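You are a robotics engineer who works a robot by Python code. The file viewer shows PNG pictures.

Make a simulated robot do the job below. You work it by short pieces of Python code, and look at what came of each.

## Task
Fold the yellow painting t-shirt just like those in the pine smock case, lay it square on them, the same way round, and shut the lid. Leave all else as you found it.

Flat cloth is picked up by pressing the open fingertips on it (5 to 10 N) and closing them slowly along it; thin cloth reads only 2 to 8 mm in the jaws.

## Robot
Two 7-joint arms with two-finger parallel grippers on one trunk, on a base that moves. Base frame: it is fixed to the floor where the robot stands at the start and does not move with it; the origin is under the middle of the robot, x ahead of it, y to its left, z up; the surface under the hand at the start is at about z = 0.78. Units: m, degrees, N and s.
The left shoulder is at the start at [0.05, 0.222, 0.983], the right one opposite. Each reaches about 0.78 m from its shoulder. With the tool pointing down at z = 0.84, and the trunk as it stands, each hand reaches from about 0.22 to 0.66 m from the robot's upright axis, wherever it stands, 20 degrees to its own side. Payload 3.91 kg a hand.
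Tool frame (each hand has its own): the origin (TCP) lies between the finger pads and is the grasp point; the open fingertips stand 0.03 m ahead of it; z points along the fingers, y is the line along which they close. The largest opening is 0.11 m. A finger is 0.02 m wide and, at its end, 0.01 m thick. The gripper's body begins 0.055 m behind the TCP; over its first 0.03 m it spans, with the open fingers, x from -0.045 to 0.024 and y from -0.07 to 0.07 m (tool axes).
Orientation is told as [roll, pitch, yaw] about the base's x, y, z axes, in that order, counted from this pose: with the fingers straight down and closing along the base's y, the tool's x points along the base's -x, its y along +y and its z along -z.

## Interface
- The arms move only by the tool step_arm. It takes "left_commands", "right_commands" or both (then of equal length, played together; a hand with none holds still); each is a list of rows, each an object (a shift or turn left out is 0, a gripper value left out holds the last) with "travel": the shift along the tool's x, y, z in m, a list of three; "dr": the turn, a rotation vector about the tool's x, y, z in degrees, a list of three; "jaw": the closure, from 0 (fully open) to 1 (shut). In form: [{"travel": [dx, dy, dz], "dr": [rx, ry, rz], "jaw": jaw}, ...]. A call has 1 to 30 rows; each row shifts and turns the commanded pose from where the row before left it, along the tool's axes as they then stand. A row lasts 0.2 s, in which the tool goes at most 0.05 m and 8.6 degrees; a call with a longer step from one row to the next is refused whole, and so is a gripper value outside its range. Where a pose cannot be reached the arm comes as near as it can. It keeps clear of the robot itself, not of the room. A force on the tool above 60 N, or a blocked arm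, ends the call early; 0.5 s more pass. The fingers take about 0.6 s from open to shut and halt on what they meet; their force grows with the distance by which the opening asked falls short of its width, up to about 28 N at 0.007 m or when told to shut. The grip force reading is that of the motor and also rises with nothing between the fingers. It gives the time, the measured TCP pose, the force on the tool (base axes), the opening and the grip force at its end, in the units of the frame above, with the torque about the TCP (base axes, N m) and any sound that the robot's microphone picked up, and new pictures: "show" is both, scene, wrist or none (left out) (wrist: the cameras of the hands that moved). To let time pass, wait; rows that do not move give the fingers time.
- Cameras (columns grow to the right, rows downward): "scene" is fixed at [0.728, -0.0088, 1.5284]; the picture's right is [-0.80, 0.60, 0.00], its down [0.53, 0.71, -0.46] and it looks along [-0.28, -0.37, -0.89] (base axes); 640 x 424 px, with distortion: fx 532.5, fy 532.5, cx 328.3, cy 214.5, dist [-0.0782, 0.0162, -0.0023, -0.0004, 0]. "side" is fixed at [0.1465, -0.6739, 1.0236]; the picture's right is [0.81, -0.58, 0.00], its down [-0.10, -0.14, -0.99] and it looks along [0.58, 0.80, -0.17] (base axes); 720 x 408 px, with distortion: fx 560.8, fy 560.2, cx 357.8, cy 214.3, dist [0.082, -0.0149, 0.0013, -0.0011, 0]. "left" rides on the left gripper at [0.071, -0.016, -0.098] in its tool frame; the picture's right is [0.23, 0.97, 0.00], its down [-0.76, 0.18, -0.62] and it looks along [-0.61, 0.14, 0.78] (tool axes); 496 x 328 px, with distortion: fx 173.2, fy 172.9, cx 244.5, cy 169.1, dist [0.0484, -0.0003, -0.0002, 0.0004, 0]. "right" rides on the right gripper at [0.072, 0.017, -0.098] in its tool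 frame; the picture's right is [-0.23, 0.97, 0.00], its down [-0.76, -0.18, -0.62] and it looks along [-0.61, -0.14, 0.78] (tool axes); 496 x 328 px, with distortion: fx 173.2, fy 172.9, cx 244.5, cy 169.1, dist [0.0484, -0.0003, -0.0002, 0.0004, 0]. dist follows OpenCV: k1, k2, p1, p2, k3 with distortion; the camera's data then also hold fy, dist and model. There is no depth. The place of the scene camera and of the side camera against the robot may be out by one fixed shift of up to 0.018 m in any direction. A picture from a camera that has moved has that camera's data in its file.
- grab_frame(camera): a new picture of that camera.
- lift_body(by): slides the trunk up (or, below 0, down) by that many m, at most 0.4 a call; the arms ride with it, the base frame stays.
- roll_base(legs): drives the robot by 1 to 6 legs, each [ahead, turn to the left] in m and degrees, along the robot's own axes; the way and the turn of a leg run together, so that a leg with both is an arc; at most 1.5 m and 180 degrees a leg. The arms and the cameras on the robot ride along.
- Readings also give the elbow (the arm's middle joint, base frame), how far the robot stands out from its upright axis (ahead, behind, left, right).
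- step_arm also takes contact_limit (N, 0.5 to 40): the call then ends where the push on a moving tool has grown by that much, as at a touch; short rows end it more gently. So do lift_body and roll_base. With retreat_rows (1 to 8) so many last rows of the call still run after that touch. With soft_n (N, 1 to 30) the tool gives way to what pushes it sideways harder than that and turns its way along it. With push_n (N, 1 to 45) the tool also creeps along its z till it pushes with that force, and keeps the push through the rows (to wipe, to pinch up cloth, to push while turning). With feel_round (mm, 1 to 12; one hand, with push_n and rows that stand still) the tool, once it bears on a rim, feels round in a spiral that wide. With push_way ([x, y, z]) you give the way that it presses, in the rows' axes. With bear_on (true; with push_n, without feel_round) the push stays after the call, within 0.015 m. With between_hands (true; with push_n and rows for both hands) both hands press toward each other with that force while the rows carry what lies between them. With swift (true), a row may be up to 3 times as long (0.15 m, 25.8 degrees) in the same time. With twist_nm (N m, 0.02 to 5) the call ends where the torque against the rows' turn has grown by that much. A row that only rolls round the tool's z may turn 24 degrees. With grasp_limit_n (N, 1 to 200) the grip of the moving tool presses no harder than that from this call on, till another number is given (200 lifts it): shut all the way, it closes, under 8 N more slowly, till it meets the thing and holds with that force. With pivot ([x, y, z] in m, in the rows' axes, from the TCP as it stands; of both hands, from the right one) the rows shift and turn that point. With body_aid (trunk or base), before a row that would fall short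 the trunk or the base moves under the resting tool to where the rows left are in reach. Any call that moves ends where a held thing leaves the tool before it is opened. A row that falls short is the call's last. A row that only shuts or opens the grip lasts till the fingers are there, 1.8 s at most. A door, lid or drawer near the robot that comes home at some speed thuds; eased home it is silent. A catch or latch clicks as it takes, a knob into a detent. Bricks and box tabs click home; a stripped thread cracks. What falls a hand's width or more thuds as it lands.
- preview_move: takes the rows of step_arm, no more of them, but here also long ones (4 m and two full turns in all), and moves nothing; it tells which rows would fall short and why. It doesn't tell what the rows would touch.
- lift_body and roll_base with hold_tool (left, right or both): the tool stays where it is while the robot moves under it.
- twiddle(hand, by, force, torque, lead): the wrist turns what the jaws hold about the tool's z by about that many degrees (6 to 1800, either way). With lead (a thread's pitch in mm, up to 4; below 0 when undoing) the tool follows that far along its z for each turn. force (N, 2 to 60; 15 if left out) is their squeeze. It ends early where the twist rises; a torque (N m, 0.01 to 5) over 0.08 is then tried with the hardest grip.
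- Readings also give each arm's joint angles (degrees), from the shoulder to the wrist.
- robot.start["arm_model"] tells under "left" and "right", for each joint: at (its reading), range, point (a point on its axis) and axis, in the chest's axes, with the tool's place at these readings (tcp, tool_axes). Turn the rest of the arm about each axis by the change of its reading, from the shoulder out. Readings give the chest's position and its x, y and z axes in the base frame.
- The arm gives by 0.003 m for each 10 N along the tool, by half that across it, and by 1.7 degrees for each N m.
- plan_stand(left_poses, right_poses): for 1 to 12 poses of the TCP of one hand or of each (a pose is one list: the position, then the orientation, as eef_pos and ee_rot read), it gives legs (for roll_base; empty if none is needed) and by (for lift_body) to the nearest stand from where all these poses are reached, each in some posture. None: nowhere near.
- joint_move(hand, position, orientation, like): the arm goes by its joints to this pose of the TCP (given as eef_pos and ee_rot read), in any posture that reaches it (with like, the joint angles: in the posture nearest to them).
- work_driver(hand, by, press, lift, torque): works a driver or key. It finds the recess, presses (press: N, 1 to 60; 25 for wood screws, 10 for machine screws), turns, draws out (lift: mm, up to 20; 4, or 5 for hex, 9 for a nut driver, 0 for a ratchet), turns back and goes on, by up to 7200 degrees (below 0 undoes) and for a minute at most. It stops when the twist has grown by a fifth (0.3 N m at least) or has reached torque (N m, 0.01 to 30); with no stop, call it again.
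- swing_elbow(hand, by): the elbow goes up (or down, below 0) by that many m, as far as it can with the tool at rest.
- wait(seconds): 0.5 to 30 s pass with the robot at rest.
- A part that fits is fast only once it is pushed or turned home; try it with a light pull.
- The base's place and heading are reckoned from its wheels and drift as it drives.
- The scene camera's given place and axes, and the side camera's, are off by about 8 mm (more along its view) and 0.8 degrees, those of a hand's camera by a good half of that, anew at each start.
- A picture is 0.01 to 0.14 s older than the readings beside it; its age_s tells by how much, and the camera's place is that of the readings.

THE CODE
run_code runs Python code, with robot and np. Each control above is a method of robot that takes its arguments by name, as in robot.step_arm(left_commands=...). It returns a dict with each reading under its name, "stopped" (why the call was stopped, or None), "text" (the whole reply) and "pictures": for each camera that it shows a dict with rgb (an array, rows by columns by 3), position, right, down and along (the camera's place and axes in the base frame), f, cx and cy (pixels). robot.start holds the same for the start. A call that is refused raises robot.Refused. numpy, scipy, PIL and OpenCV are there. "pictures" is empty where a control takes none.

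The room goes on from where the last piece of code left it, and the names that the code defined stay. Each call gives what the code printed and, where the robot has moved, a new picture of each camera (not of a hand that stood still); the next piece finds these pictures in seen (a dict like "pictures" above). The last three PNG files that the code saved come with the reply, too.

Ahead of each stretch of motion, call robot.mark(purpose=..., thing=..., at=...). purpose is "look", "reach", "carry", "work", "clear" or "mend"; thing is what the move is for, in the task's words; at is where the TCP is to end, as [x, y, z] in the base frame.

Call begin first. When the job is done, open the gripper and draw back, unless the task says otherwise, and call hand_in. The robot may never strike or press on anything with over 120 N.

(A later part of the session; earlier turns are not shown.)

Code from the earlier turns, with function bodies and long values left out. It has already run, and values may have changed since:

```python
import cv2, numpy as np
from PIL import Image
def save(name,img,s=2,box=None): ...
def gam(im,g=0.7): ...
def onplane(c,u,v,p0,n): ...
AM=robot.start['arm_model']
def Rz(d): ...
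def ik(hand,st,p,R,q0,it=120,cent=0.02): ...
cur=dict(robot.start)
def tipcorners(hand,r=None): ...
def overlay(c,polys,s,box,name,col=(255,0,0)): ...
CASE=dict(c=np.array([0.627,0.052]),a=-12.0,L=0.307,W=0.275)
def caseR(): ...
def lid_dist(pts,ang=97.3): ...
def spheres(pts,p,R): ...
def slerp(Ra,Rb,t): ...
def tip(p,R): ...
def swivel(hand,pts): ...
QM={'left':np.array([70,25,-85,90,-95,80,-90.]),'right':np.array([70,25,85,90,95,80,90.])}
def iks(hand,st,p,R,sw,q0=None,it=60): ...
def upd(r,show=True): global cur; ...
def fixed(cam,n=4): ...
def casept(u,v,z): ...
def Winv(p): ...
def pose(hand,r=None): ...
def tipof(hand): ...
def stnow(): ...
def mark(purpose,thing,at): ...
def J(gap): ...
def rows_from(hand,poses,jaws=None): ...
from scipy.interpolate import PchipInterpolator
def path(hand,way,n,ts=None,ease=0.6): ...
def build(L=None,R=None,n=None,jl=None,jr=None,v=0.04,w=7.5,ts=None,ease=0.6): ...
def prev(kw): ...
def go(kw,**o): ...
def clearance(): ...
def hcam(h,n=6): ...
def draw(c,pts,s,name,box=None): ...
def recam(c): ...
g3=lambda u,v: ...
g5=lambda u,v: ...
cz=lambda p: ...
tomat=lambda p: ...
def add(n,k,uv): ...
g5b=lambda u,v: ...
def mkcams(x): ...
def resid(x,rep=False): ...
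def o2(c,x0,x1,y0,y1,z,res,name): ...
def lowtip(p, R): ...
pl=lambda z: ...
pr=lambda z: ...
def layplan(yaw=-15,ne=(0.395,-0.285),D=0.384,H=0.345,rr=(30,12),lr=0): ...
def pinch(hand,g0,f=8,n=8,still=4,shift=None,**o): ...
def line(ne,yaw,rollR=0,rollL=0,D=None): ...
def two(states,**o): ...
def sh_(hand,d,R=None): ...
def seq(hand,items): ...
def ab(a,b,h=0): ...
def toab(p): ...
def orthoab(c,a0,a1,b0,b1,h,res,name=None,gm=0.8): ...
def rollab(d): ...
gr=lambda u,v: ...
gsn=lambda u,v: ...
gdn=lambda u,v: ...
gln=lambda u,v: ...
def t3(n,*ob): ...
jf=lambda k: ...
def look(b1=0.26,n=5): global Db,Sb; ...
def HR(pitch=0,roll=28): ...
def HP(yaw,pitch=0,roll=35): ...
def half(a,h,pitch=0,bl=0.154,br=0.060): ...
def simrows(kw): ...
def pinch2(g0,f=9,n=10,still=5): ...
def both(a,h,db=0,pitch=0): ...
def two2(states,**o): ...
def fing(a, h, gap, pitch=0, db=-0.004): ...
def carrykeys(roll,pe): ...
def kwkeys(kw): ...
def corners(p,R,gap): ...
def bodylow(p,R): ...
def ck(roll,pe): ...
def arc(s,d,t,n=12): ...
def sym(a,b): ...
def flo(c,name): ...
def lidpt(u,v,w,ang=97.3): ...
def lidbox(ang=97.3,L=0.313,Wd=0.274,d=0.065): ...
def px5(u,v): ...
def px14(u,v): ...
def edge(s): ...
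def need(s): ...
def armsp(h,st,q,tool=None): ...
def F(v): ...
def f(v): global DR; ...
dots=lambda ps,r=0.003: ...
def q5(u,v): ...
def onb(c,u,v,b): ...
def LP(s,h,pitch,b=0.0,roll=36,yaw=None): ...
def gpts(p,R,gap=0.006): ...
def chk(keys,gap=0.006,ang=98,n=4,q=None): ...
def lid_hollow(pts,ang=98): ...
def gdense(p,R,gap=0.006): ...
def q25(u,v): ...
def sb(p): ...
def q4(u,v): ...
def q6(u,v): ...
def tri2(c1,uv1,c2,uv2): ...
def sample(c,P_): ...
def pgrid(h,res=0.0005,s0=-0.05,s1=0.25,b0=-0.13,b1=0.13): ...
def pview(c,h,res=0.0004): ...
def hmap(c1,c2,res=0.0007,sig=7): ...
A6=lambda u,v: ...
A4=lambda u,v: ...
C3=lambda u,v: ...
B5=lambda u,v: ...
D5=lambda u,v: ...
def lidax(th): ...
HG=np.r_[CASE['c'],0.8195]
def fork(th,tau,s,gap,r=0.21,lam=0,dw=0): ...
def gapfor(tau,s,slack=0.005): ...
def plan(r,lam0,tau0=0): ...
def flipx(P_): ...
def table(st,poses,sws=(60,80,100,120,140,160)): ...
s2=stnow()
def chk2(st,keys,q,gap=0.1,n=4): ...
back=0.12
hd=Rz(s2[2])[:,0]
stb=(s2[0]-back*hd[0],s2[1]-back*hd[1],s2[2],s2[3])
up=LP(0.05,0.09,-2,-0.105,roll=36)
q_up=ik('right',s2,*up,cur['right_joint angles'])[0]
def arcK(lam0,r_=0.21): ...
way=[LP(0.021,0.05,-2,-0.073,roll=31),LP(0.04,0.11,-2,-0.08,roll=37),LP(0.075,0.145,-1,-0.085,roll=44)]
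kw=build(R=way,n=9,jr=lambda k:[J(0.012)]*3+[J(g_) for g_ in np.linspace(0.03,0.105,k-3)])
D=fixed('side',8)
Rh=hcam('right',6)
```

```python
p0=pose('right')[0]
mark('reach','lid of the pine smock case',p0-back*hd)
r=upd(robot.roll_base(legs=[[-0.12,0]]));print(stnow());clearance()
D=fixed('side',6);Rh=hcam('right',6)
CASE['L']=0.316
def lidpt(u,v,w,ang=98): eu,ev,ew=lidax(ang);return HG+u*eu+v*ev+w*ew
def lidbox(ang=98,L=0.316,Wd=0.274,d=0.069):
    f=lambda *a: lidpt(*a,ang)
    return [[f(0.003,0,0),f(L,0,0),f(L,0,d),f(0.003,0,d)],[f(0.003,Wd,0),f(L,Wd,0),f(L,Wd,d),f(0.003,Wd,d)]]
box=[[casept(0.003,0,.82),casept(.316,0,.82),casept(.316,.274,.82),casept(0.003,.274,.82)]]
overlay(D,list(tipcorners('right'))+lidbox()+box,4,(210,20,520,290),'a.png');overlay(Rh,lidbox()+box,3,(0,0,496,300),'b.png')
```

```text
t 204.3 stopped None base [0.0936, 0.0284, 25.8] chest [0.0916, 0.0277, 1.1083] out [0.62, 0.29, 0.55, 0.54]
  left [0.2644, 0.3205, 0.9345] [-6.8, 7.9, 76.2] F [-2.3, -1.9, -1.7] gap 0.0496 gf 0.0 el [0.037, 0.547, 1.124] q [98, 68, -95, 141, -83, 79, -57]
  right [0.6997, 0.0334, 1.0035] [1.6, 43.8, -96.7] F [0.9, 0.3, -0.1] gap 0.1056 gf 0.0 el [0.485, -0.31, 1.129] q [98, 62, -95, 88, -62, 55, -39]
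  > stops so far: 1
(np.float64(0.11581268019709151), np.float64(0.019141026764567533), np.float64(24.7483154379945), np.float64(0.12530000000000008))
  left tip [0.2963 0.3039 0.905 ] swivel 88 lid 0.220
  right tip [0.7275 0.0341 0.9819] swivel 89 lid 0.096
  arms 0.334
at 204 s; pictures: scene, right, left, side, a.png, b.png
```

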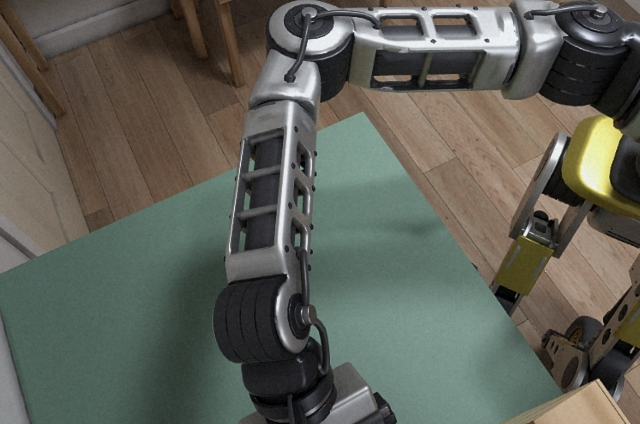

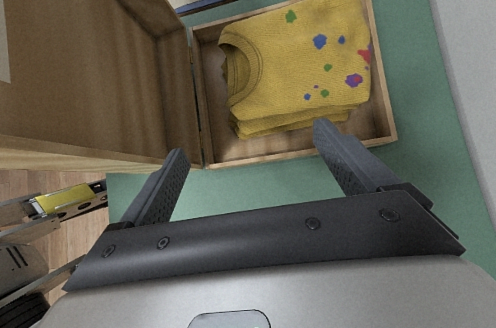

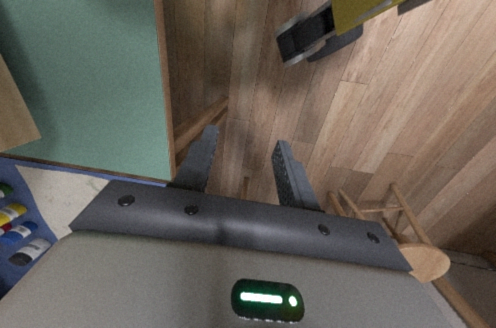

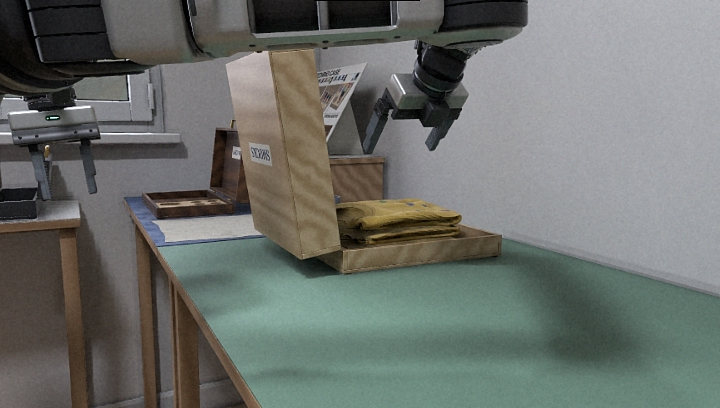

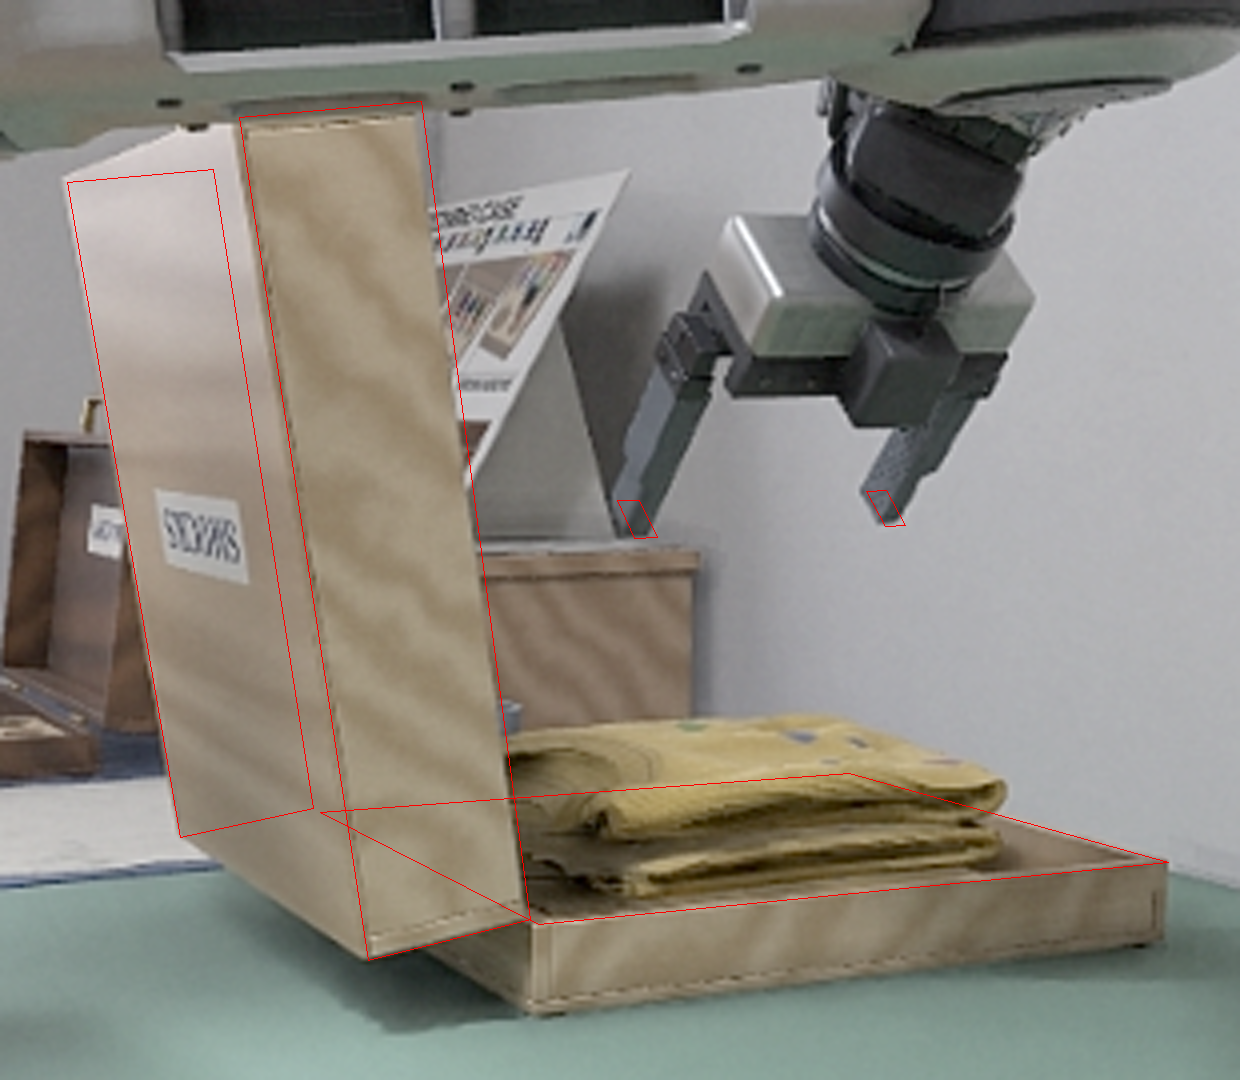

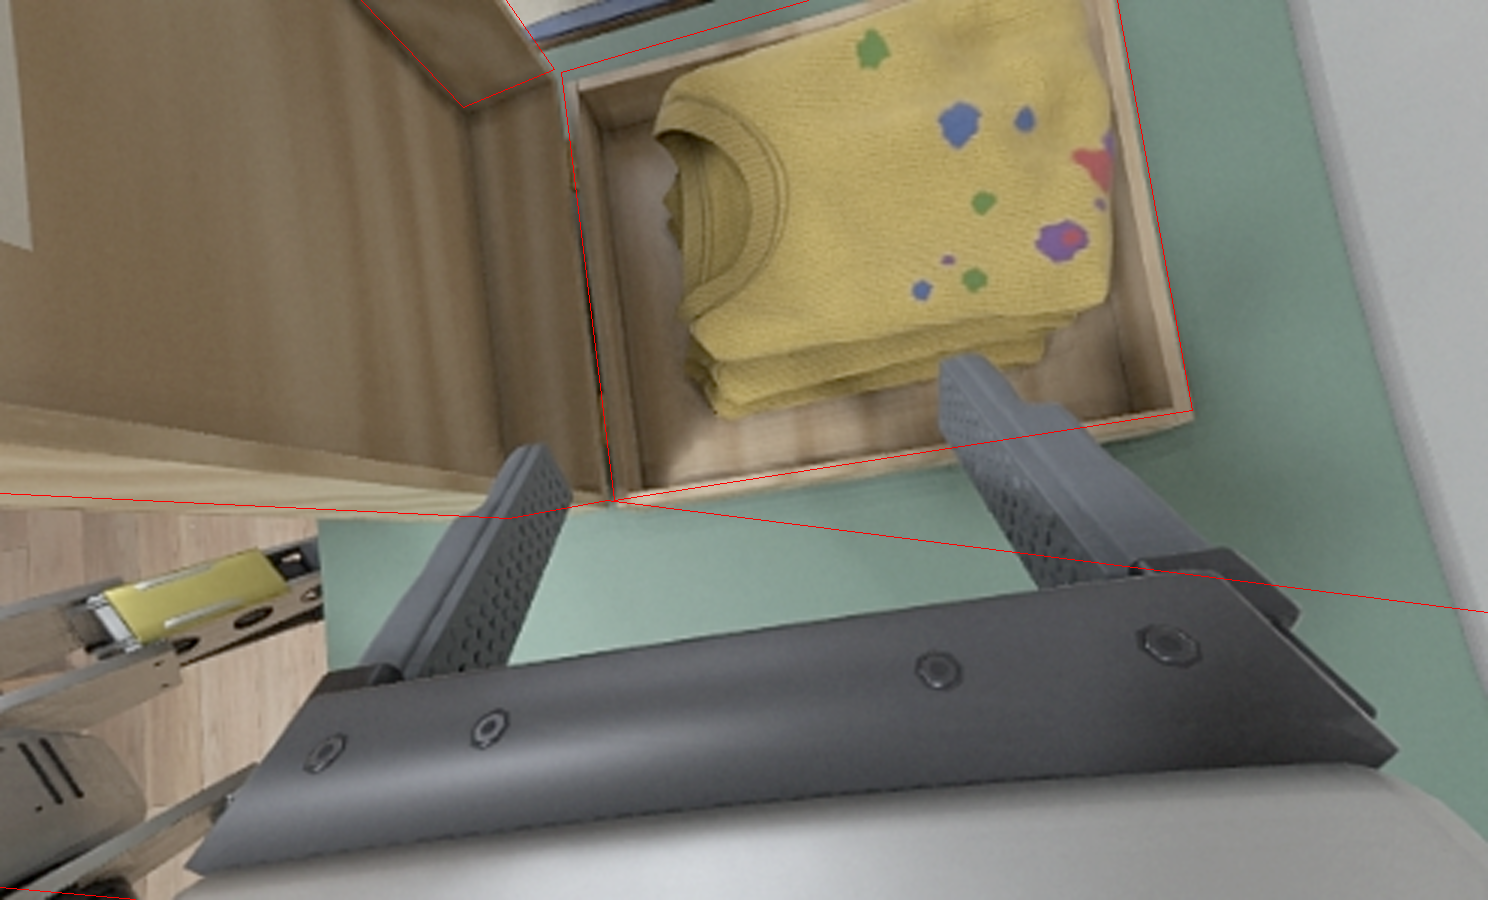

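```python
lam0=-28
pre=fork(98,0,-0.03,0.105,0.215,lam0,dw=-0.018);ins=fork(98,0,0.024,0.105,0.21,lam0,dw=-0.018)
Rn=pose('right')[1]
way=[tip(np.array([0.665,0.012,0.997]),slerp(Rn,pre[1],0.45)),tip(lidpt(0.21,-0.036,0.005),slerp(Rn,pre[1],0.9)),tip(lidpt(0.212,-0.018,0.033),pre[1]),ins]
kw=build(R=way,n=15,jr=J(0.105),ts=[0.27,0.55,0.73,1.0]);prev(kw)
ks=kwkeys(kw)
def fpts(p,R,gap): return p+np.array([[x,s*(gap/2+t),z] for x in (-0.01,0.01) for s in (-1,1) for t in (0,0.012) for z in np.linspace(-0.05,0.03,9)])@R.T
print([round(float(lid_dist(fpts(*K['right'],0.105),98).min()),3) for k,K in ks])
q=chk2(stnow(),[(k,K['right'],98) for k,K in ks[::3]+ks[-1:]],cur['right_joint angles'])
```

```text
15 rows: every row is in reach
[0.051, 0.044, 0.039, 0.036, 0.038, 0.038, 0.036, 0.032, 0.026, 0.024, 0.019, 0.017, 0.016, 0.017, 0.018]
0     body-lid 0.080 arm-lid 0.140 err 0.000 mar  52 [ 98  64 -95  91 -62  53 -38] el [ 0.5  -0.34  1.13] wr [ 0.69 -0.12  1.14] sw 89
3     body-lid 0.081 arm-lid 0.139 err 0.000 mar  39 [ 98  75 -95 105 -63  47 -37] el [ 0.46 -0.38  1.12] wr [ 0.64 -0.15  1.13] sw 90
6     body-lid 0.093 arm-lid 0.135 err 0.000 mar  21 [100  84 -94 123 -69  38 -28] el [ 0.42 -0.41  1.12] wr [ 0.57 -0.16  1.14] sw 92
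9     body-lid 0.084 arm-lid 0.121 err 0.000 mar  10 [100  84 -95 134 -84  30 -11] el [ 0.42 -0.41  1.11] wr [ 0.52 -0.14  1.13] sw 91
12    body-lid 0.054 arm-lid 0.091 err 0.000 mar  11 [ 99  77 -96 132 -94  29   0] el [ 0.45 -0.39  1.12] wr [ 0.52 -0.11  1.13] sw 89
14    body-lid 0.040 arm-lid 0.077 err 0.000 mar  12 [ 99  74 -96 131 -98  29   4] el [ 0.46 -0.37  1.12] wr [ 0.53 -0.09  1.12] sw 89
at 204 s; pictures: scene, side
```

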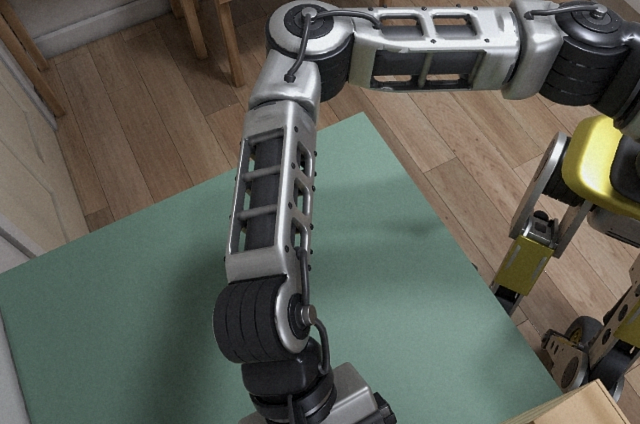

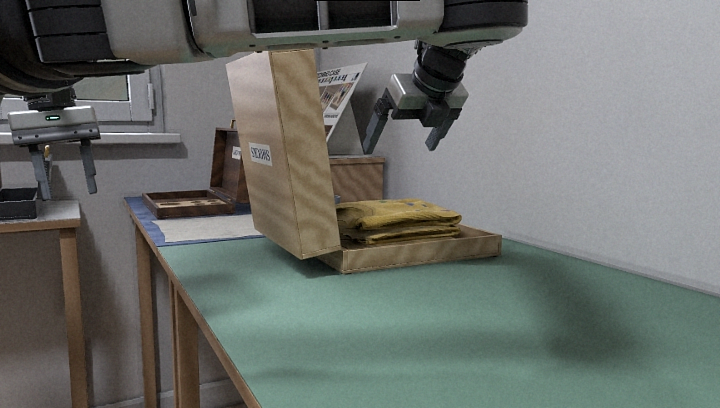

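```python
mark('reach','lid of the pine smock case',ins[0])
r=go(kw)
D=fixed('side',6);Rh=hcam('right',6)
overlay(D,list(tipcorners('right'))+lidbox()[:1],4,(210,20,520,290),'a.png');save('b.png',gam(Rh['rgb']),2.5)
```

```text
t 207.7 stopped None base [0.091, 0.0256, 26.1] chest [0.0913, 0.0275, 1.109] out [0.5, 0.29, 0.55, 0.56]
  left [0.264, 0.3203, 0.9344] [-6.8, 7.9, 76.2] F [-1.4, -2.0, -0.7] gap 0.0496 gf 0.1 el [0.037, 0.547, 1.125] q [98, 68, -95, 141, -84, 79, -57]
  right [0.5424, 0.0871, 1.0361] [16.6, 60.7, -84.6] F [0.0, 0.3, 0.4] gap 0.1056 gf 0.1 el [0.446, -0.359, 1.122] q [98, 74, -95, 131, -98, 29, 4]
  > right joints allow a turn about the tool's z of: [170.0, -170.0]
  > stops so far: 1
at 208 s; pictures: scene, right, side, a.png, b.png
```

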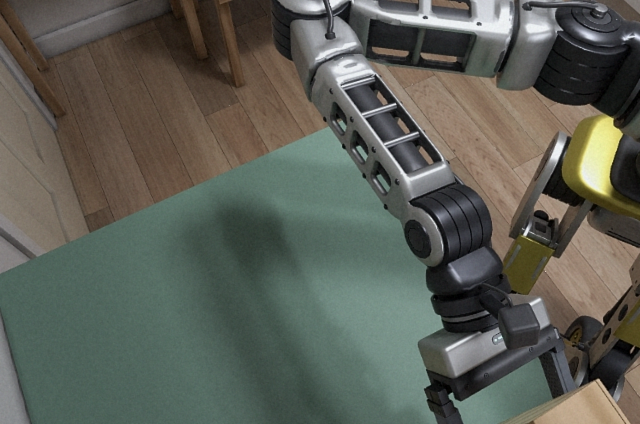

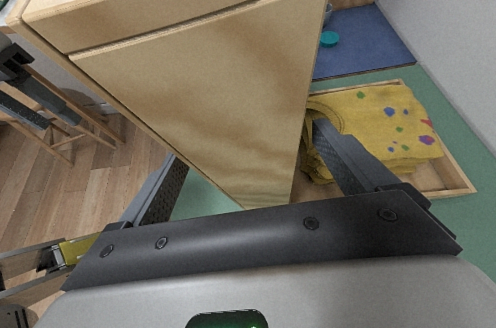

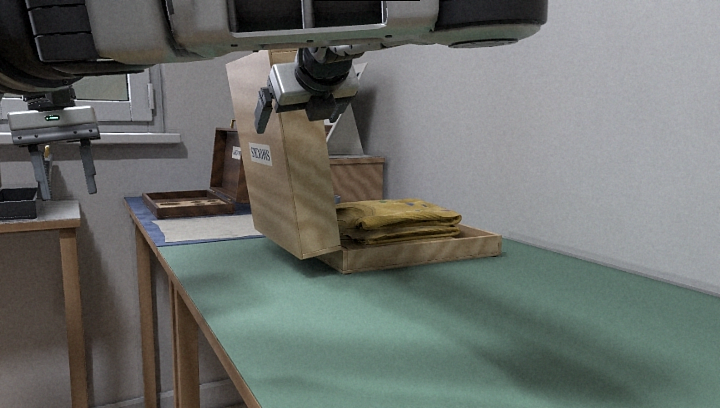

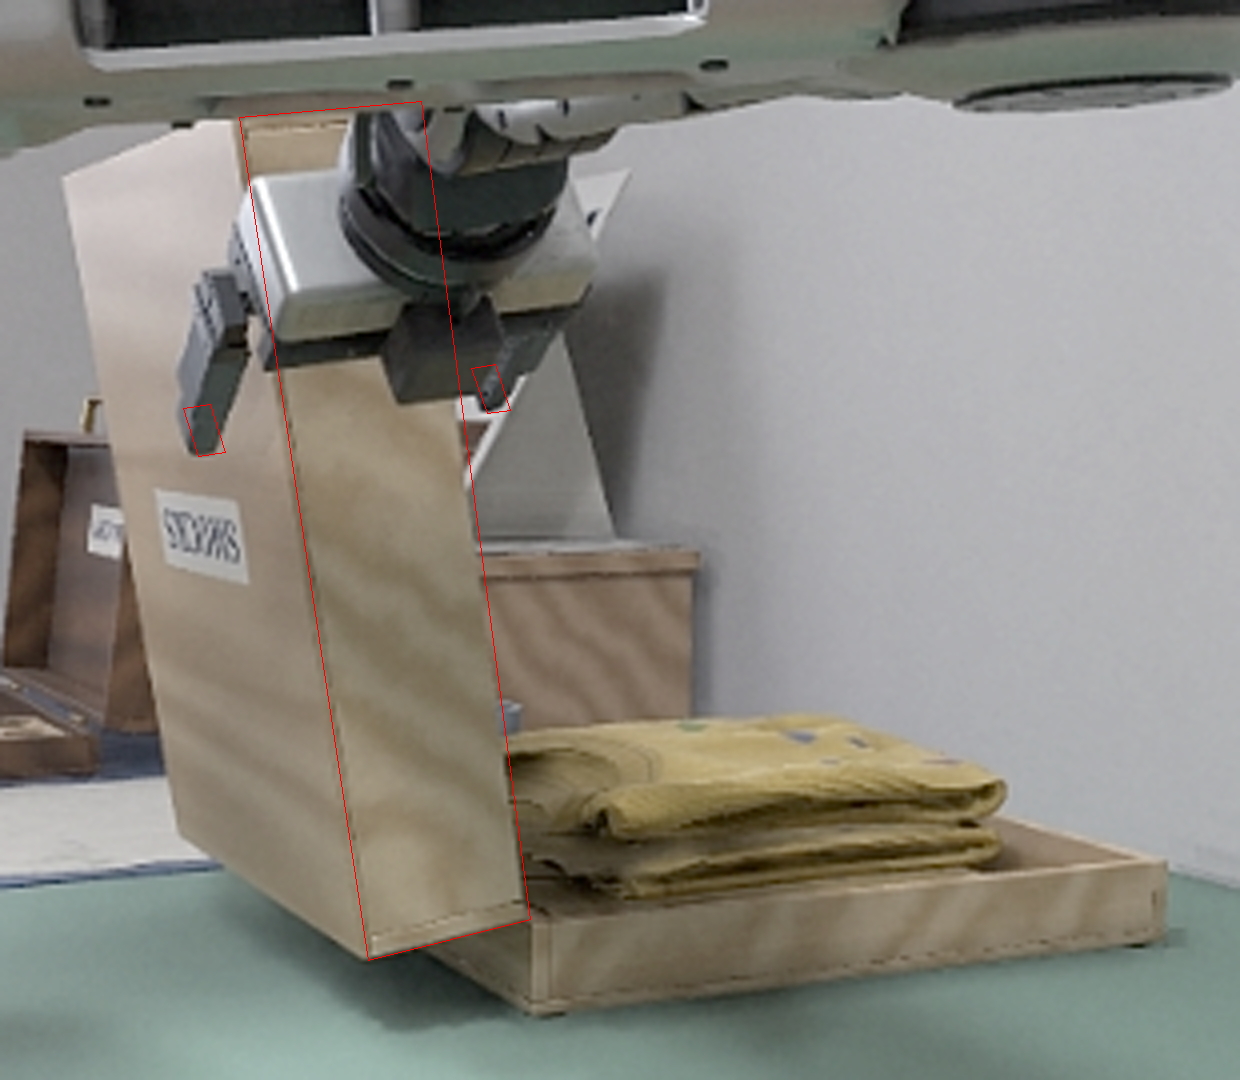

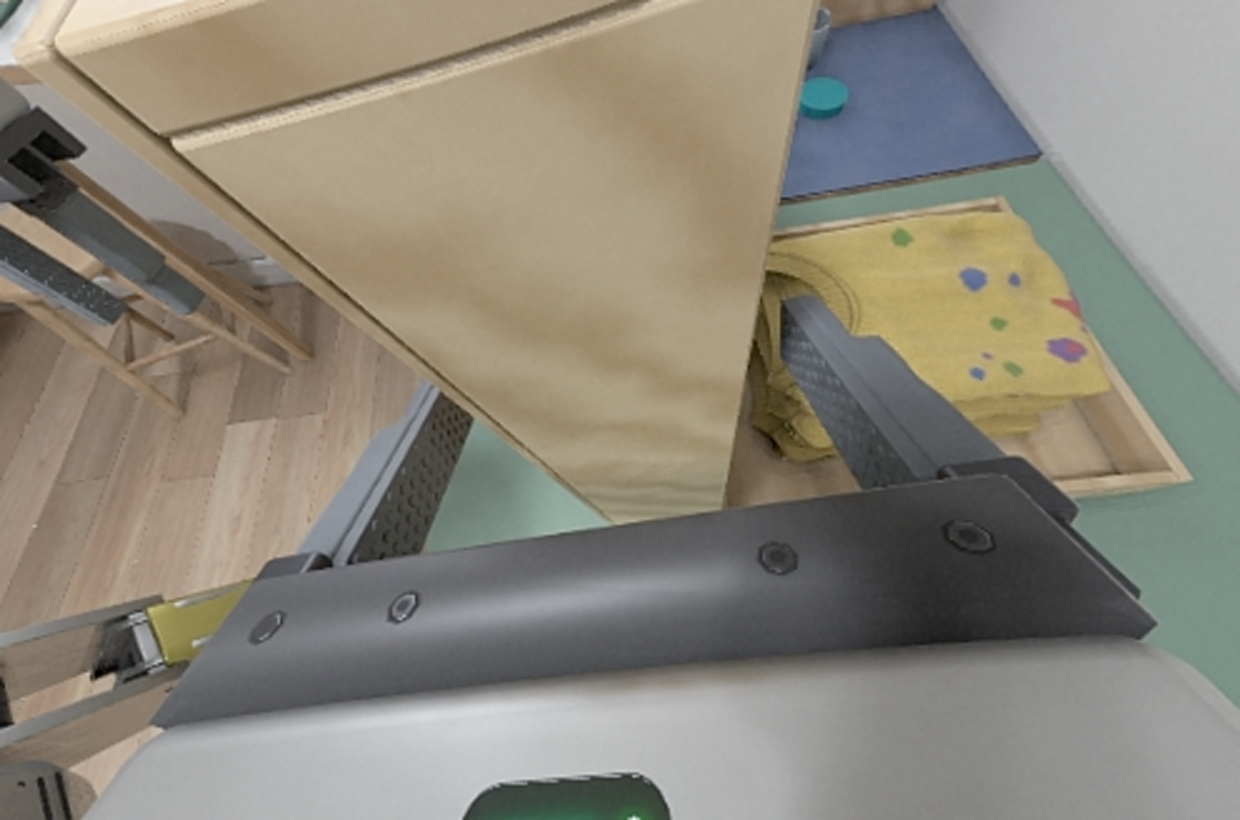

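```python
def lidco(p,th=98): eu,ev,ew=lidax(th);q=p-HG;return np.round([q@eu,q@ev,q@ew],4)
for uv in ((812,2),(780,200),(750,350),(724,505),(18,55),(250,238),(430,383),(610,522)):
    print(uv,lidco(onplane(Rh,*q25(*uv),HG,caseR()[:,1])))
TH=[98,90,82,74,60,45,30,15,6];TA=[0,14,26,33,36,37.5,39,40,40];LA=[-28,-26,-24,-22,-18,-13,-8,-2,0];SS=[.024,.024,.023,.022,.021,.02,.019,.018,.018]
pi=lambda Y:PchipInterpolator(TH[::-1],Y[::-1])
def arcpose(th,gap=0.11):
    tau,lam,s_=float(pi(TA)(th)),float(pi(LA)(th)),float(pi(SS)(th));t=np.radians(tau)
    slack=gap*np.cos(t)-(s_+0.01*abs(np.sin(np.radians(lam))))*np.sin(t)-0.069
    f=np.clip((th-62)/14,0,1)
    return fork(th,tau,s_,gap,0.21,lam,dw=-slack*f),slack
print([(th,round(arcpose(th)[1],4)) for th in TH])
K=[(str(th),arcpose(th)[0],th) for th in TH]
q=chk2(stnow(),[('now',pose('right'),98)]+K,cur['right_joint angles'])
print('camera-lid',[round(float(lid_dist(gpts(*P_,0.11)[-8:],th).min()),3) for n_,P_,th in K])
print(robot.preview_move(right_commands=rows_from('right',[k[1] for k in K]))['text'])
```

```text
(812, 2) [ 0.3024 -0.     -0.0005]
(780, 200) [ 0.2803  0.     -0.0012]
(750, 350) [ 0.2395  0.     -0.001 ]
(724, 505) [ 0.0585 -0.     -0.0021]
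(18, 55) [ 0.3146 -0.      0.0702]
(250, 238) [0.2943 0.     0.0705]
(430, 383) [ 0.2519 -0.      0.0714]
(610, 522) [ 0.0548 -0.      0.0698]
[(98, np.float64(0.041)), (90, np.float64(0.0309)), (82, np.float64(0.018)), (74, np.float64(0.0092)), (60, np.float64(0.0058)), (45, np.float64(0.0047)), (30, np.float64(0.0037)), (15, np.float64(0.0035)), (6, np.float64(0.0037))]
now   body-lid 0.039 arm-lid 0.076 err 0.000 mar  13 [ 98  74 -95 131 -98  29   3] el [ 0.46 -0.37  1.12] wr [ 0.53 -0.09  1.13] sw 89
98    body-lid 0.040 arm-lid 0.076 err 0.000 mar  14 [ 98  74 -95 127 -91  29  -4] el [ 0.46 -0.37  1.12] wr [ 0.55 -0.1   1.13] sw 89
90    body-lid 0.019 arm-lid 0.062 err 0.000 mar  17 [  97   71  -94  127 -114   30   31] el [ 0.48 -0.36  1.12] wr [ 0.54 -0.08  1.13] sw 89
82    body-lid 0.009 arm-lid 0.048 err 0.000 mar  18 [  95   67  -91  125 -125   39   53] el [ 0.49 -0.34  1.12] wr [ 0.54 -0.06  1.13] sw 90
74    body-lid 0.008 arm-lid 0.046 err 0.000 mar  20 [  95   64  -90  120 -123   43   60] el [ 0.5  -0.33  1.12] wr [ 0.56 -0.05  1.14] sw 91
60    body-lid 0.010 arm-lid 0.047 err 0.000 mar  27 [  95   62  -90  108 -107   39   53] el [ 0.5  -0.32  1.12] wr [ 0.62 -0.06  1.14] sw 91
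45    body-lid 0.014 arm-lid 0.053 err 0.000 mar  40 [ 91  58 -89  93 -87  37  41] el [ 0.51 -0.31  1.11] wr [ 0.68 -0.07  1.12] sw 91
30    body-lid 0.018 arm-lid 0.056 err 0.000 mar  55 [ 85  53 -86  76 -72  40  30] el [ 0.53 -0.28  1.09] wr [ 0.73 -0.08  1.09] sw 92
15    body-lid 0.021 arm-lid 0.058 err 0.000 mar  57 [ 79  46 -83  59 -61  45  24] el [ 0.54 -0.25  1.07] wr [ 0.77 -0.09  1.04] sw 93
6     body-lid 0.024 arm-lid 0.059 err 0.000 mar  43 [ 76  39 -80  45 -55  51  19] el [ 0.54 -0.22  1.05] wr [ 0.8  -0.09  1.01] sw 95
camera-lid [0.044, 0.036, 0.028, 0.023, 0.028, 0.031, 0.039, 0.049, 0.053]
every row is in reach
at 208 s; pictures: scene, side
```

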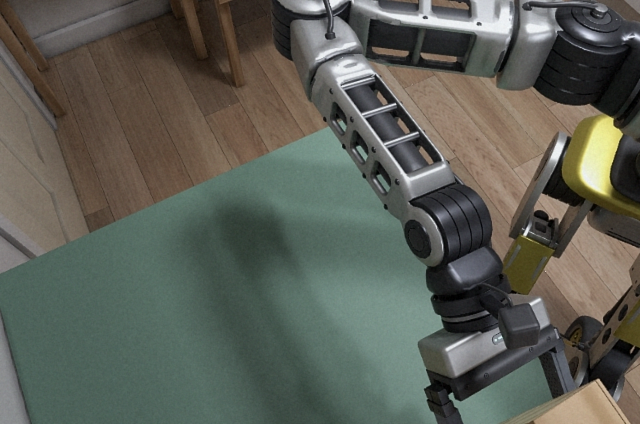

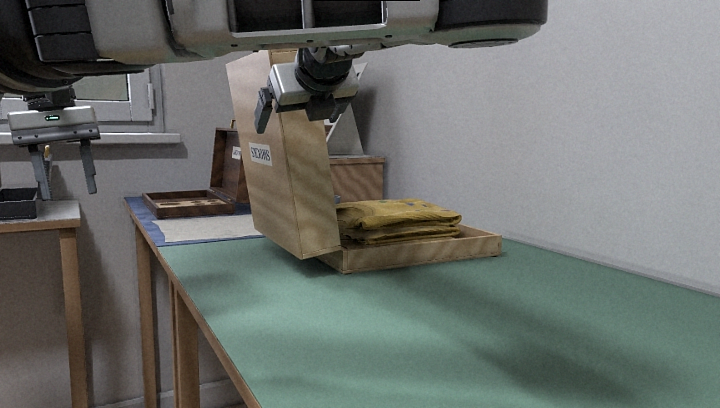

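```python
TA=[0,13,24,31,34.5,36,37,37.5,37.5];LA=[-28,-24,-19,-15,-11,-7,-4,-1,0];SS=[.024,.022,.021,.02,.02,.019,.019,.018,.018]
def arcpose(th,gap=0.11):
    tau,lam,s_=float(pi(TA)(th)),float(pi(LA)(th)),float(pi(SS)(th));t=np.radians(tau)
    slack=gap*np.cos(t)-(s_+0.01*abs(np.sin(np.radians(lam))))*np.sin(t)-0.0705
    f=np.clip((th-62)/14,0,1)
    return fork(th,tau,s_,gap,0.21,lam,dw=-slack*f),slack
print([(th,round(float(arcpose(th)[1]),4)) for th in TH])
K=[(str(th),arcpose(th)[0],th) for th in TH]
q=chk2(stnow(),[('now',pose('right'),98)]+K,cur['right_joint angles'])
p0,R0_=pose('right');A0=arcpose(98)[0]
ths=[97,95,92.5,90,87,84,81,78,75,72,68.5,65,61,57,53,49,45,41,37.5,34.5,32,30.5,30]
items=[((p0+(A0[0]-p0)*f,slerp(R0_,A0[1],f)),0.0) for f in (0.3,0.68,0.95)]+[(arcpose(th)[0],0.0) for th in ths]
kw={'right_commands':seq('right',items)};prev(kw)
print(np.round([np.linalg.norm(r_['travel']) for r_ in kw['right_commands']],3),np.round([np.linalg.norm(r_['dr']) for r_ in kw['right_commands']],1))
```

```text
[(98, 0.0395), (90, 0.0308), (82, 0.0201), (74, 0.0122), (60, 0.0077), (45, 0.0066), (30, 0.0055), (15, 0.0057), (6, 0.0058)]
now   body-lid 0.039 arm-lid 0.076 err 0.000 mar  13 [ 98  74 -95 131 -98  29   3] el [ 0.46 -0.37  1.12] wr [ 0.53 -0.09  1.13] sw 89
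98    body-lid 0.040 arm-lid 0.076 err 0.000 mar  14 [ 98  74 -95 127 -91  29  -4] el [ 0.46 -0.37  1.12] wr [ 0.54 -0.1   1.13] sw 89
90    body-lid 0.024 arm-lid 0.068 err 0.000 mar  17 [  96   72  -94  127 -115   27   30] el [ 0.47 -0.37  1.12] wr [ 0.54 -0.09  1.12] sw 89
82    body-lid 0.018 arm-lid 0.058 err 0.000 mar  17 [  90   70  -89  126 -133   32   56] el [ 0.48 -0.36  1.11] wr [ 0.54 -0.07  1.11] sw 90
74    body-lid 0.016 arm-lid 0.056 err 0.000 mar  18 [  88   67  -87  123 -137   37   67] el [ 0.49 -0.35  1.11] wr [ 0.55 -0.06  1.11] sw 91
60    body-lid 0.019 arm-lid 0.056 err 0.000 mar  23 [  89   65  -88  113 -122   33   64] el [ 0.5  -0.34  1.11] wr [ 0.6  -0.07  1.12] sw 91
45    body-lid 0.022 arm-lid 0.060 err 0.000 mar  35 [ 89  61 -90  98 -98  29  50] el [ 0.51 -0.32  1.11] wr [ 0.66 -0.08  1.1 ] sw 90
30    body-lid 0.024 arm-lid 0.061 err 0.000 mar  50 [ 83  55 -86  80 -74  33  33] el [ 0.52 -0.29  1.09] wr [ 0.72 -0.08  1.07] sw 91
15    body-lid 0.025 arm-lid 0.061 err 0.000 mar  59 [ 77  47 -81  61 -60  43  22] el [ 0.53 -0.26  1.06] wr [ 0.77 -0.09  1.04] sw 94
6     body-lid 0.026 arm-lid 0.061 err 0.000 mar  43 [ 74  40 -78  45 -53  51  17] el [ 0.54 -0.22  1.05] wr [ 0.8  -0.1   1.01] sw 96
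26 rows: every row is in reach
[0.006 0.007 0.005 0.004 0.006 0.008 0.008 0.009 0.009 0.009 0.009 0.009
 0.008 0.01  0.011 0.014 0.015 0.015 0.015 0.015 0.015 0.013 0.011 0.01
 0.006 0.002] [0.1 0.1 0.1 2.1 4.  4.8 4.6 5.4 5.1 4.4 4.1 3.5 2.9 3.3 3.2 3.6 3.5 3.5
 3.5 3.5 3.6 3.1 2.7 2.2 1.3 0.4]
at 208 s; pictures: scene, side
```

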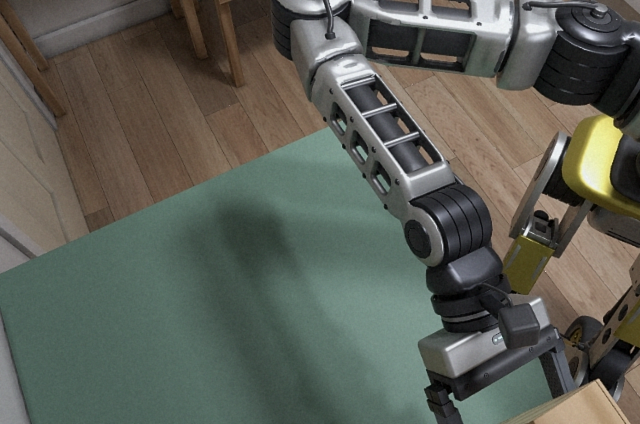

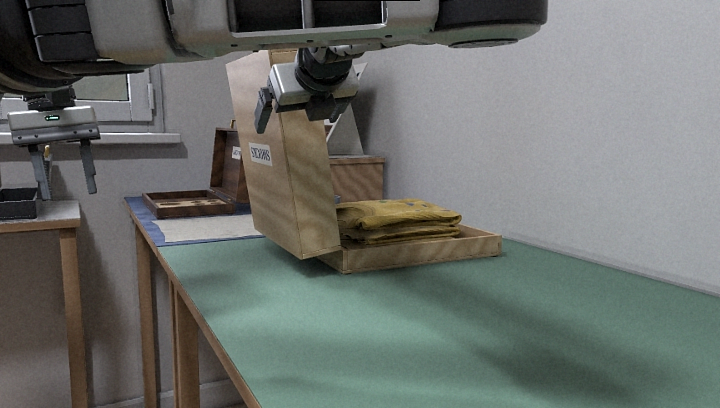

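```python
items=[((p0+(A0[0]-p0)*f,slerp(R0_,A0[1],f)),0.0) for f in (0.3,0.68,0.95)]+[(arcpose(th)[0],0.0) for th in (97,95,92.5,90,88,87)]
mark('work','lid of the pine smock case',arcpose(6)[0][0])
r=go({'right_commands':seq('right',items)})
D=fixed('side',4);Rh=hcam('right',4)
overlay(D,list(tipcorners('right'))+lidbox(87)[:1]+box,4,(210,20,520,290),'a.png');save('b.png',gam(Rh['rgb']),2)
```

```text
t 209.9 stopped None base [0.0911, 0.0256, 26.1] chest [0.0912, 0.0274, 1.109] out [0.54, 0.29, 0.55, 0.56]
  left [0.2639, 0.3202, 0.9345] [-6.8, 7.9, 76.2] F [-1.4, -1.6, -0.8] gap 0.0496 gf 0.0 el [0.037, 0.547, 1.125] q [98, 68, -95, 141, -84, 79, -57]
  right [0.5936, 0.0912, 1.0425] [-7.8, 67.0, -124.1] F [-2.1, 0.2, -0.2] gap 0.1098 gf 0.5 el [0.456, -0.349, 1.112] q [92, 71, -90, 127, -123, 29, 41]
  > right joints allow a turn about the tool's z of: [140.0, -260.0]
  > stops so far: 1
at 210 s; pictures: scene, right, side, a.png, b.png
```

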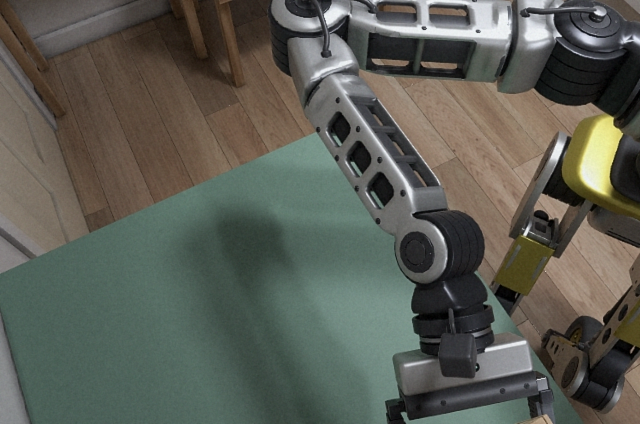

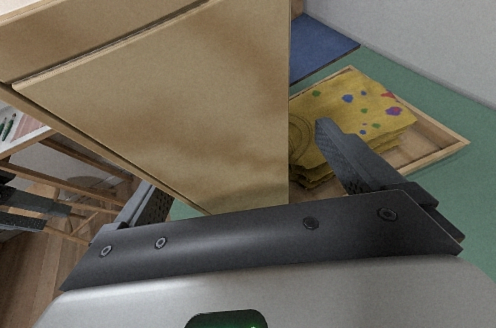

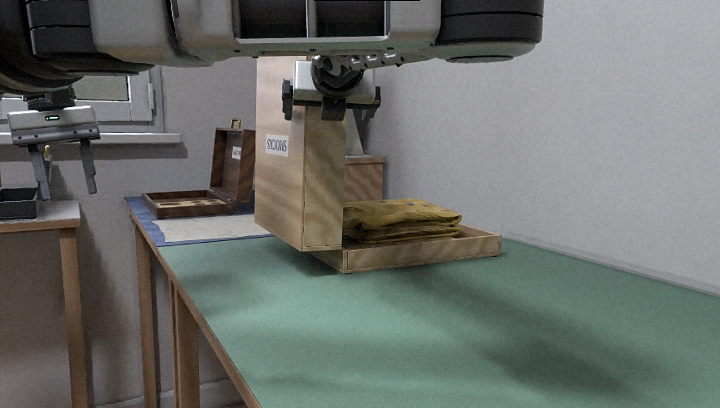

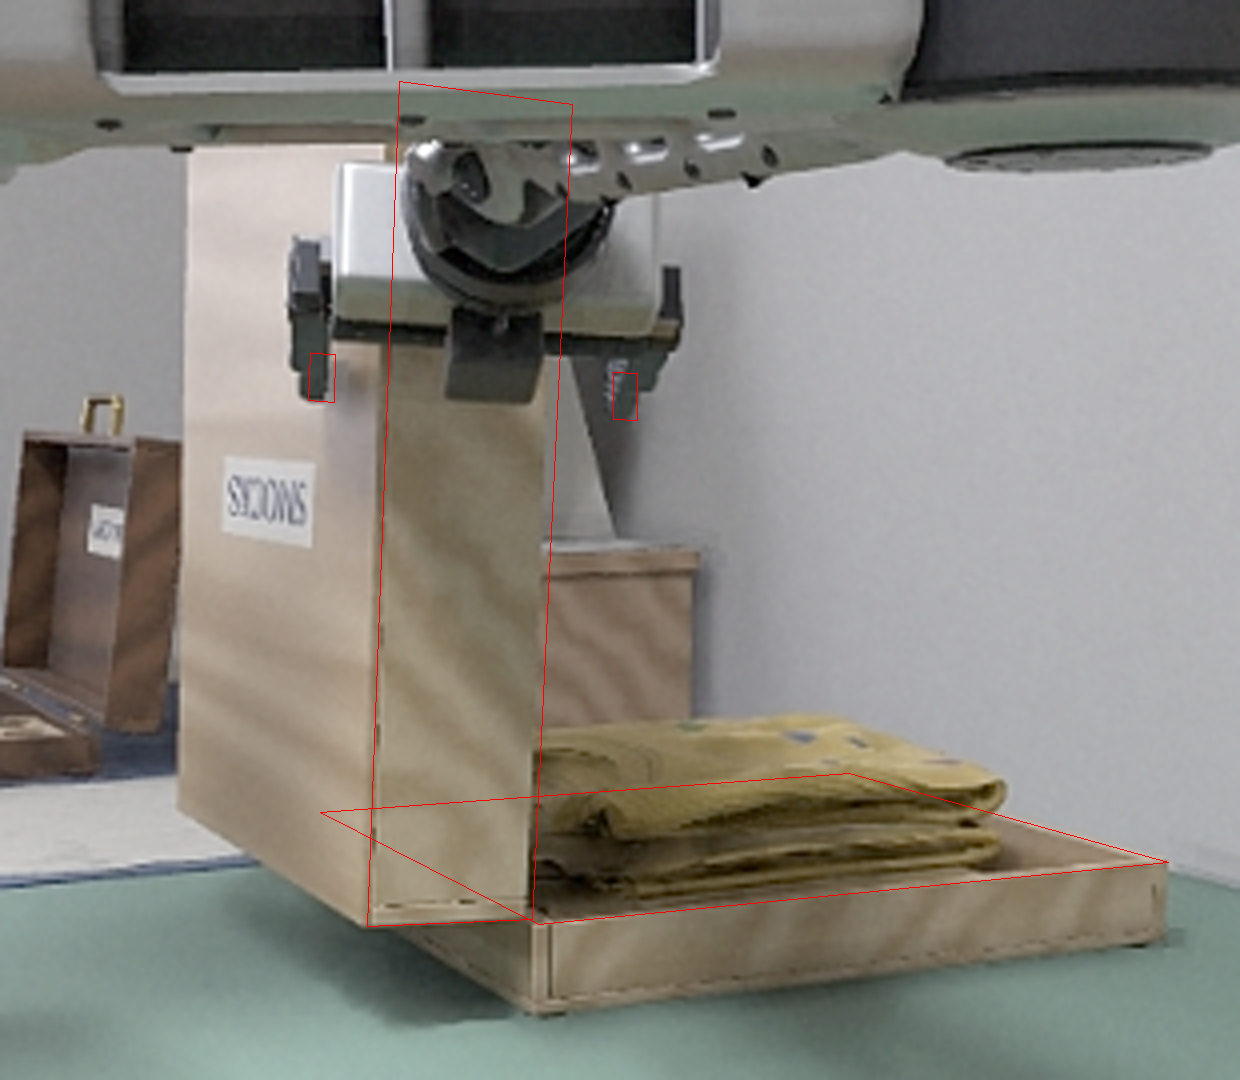

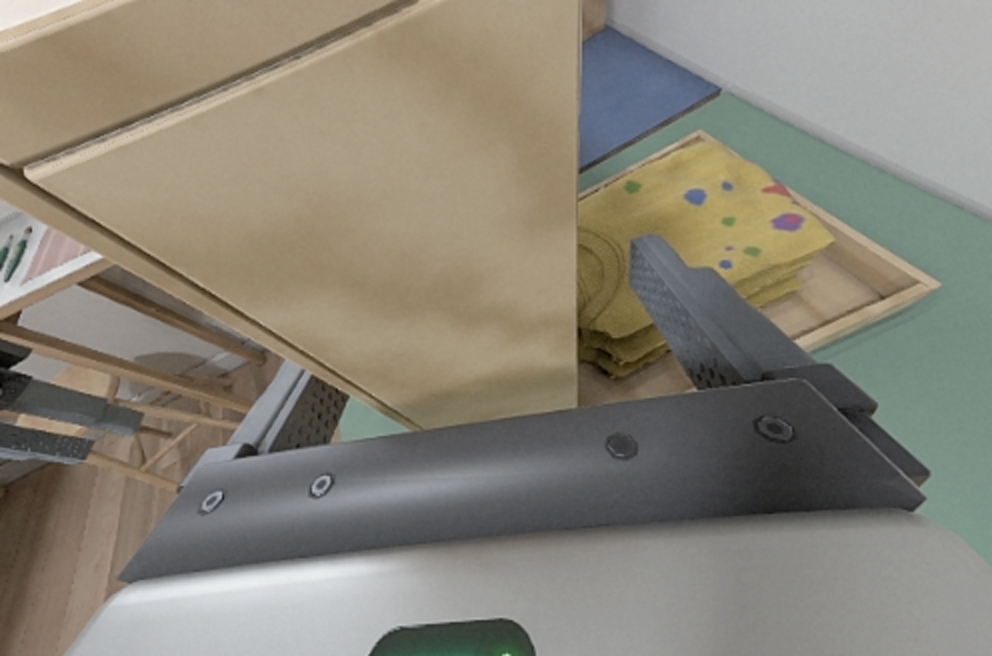

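```python
ths=[86,84,81.5,79,76.5,74,71.5,69,66,62.5,58.5,54.5,50.5,46.5,42.5,38.5,34.5,30.5,26.5,23,20,17.5,16,15]
kw={'right_commands':seq('right',[(arcpose(th)[0],0.0) for th in ths])}
r=go(kw)
D=fixed('side',4);Rh=hcam('right',4)
overlay(D,list(tipcorners('right'))+lidbox(15)[:1]+box,5,(290,80,530,290),'a.png');overlay(Rh,list(tipcorners('right'))+box,2.5,(0,0,496,328),'b.png')
```

```text
t 215.1 stopped None base [0.091, 0.0256, 26.1] chest [0.0915, 0.0274, 1.1078] out [0.69, 0.29, 0.55, 0.49]
  left [0.2641, 0.3202, 0.9344] [-6.7, 7.9, 76.2] F [-3.0, -2.2, -1.6] gap 0.0496 gf 0.0 el [0.037, 0.547, 1.124] q [98, 68, -95, 141, -83, 79, -57]
  right [0.8003, 0.0709, 0.9223] [-52.6, 14.3, 171.4] F [1.9, -1.2, -2.1] gap 0.11 gf 1.6 el [0.514, -0.239, 1.059] q [76, 46, -80, 60, -60, 43, 22]
  > right joints allow a turn about the tool's z of: [190.0, -200.0]
  > stops so far: 1
at 215 s; pictures: scene, right, side, a.png, b.png
```

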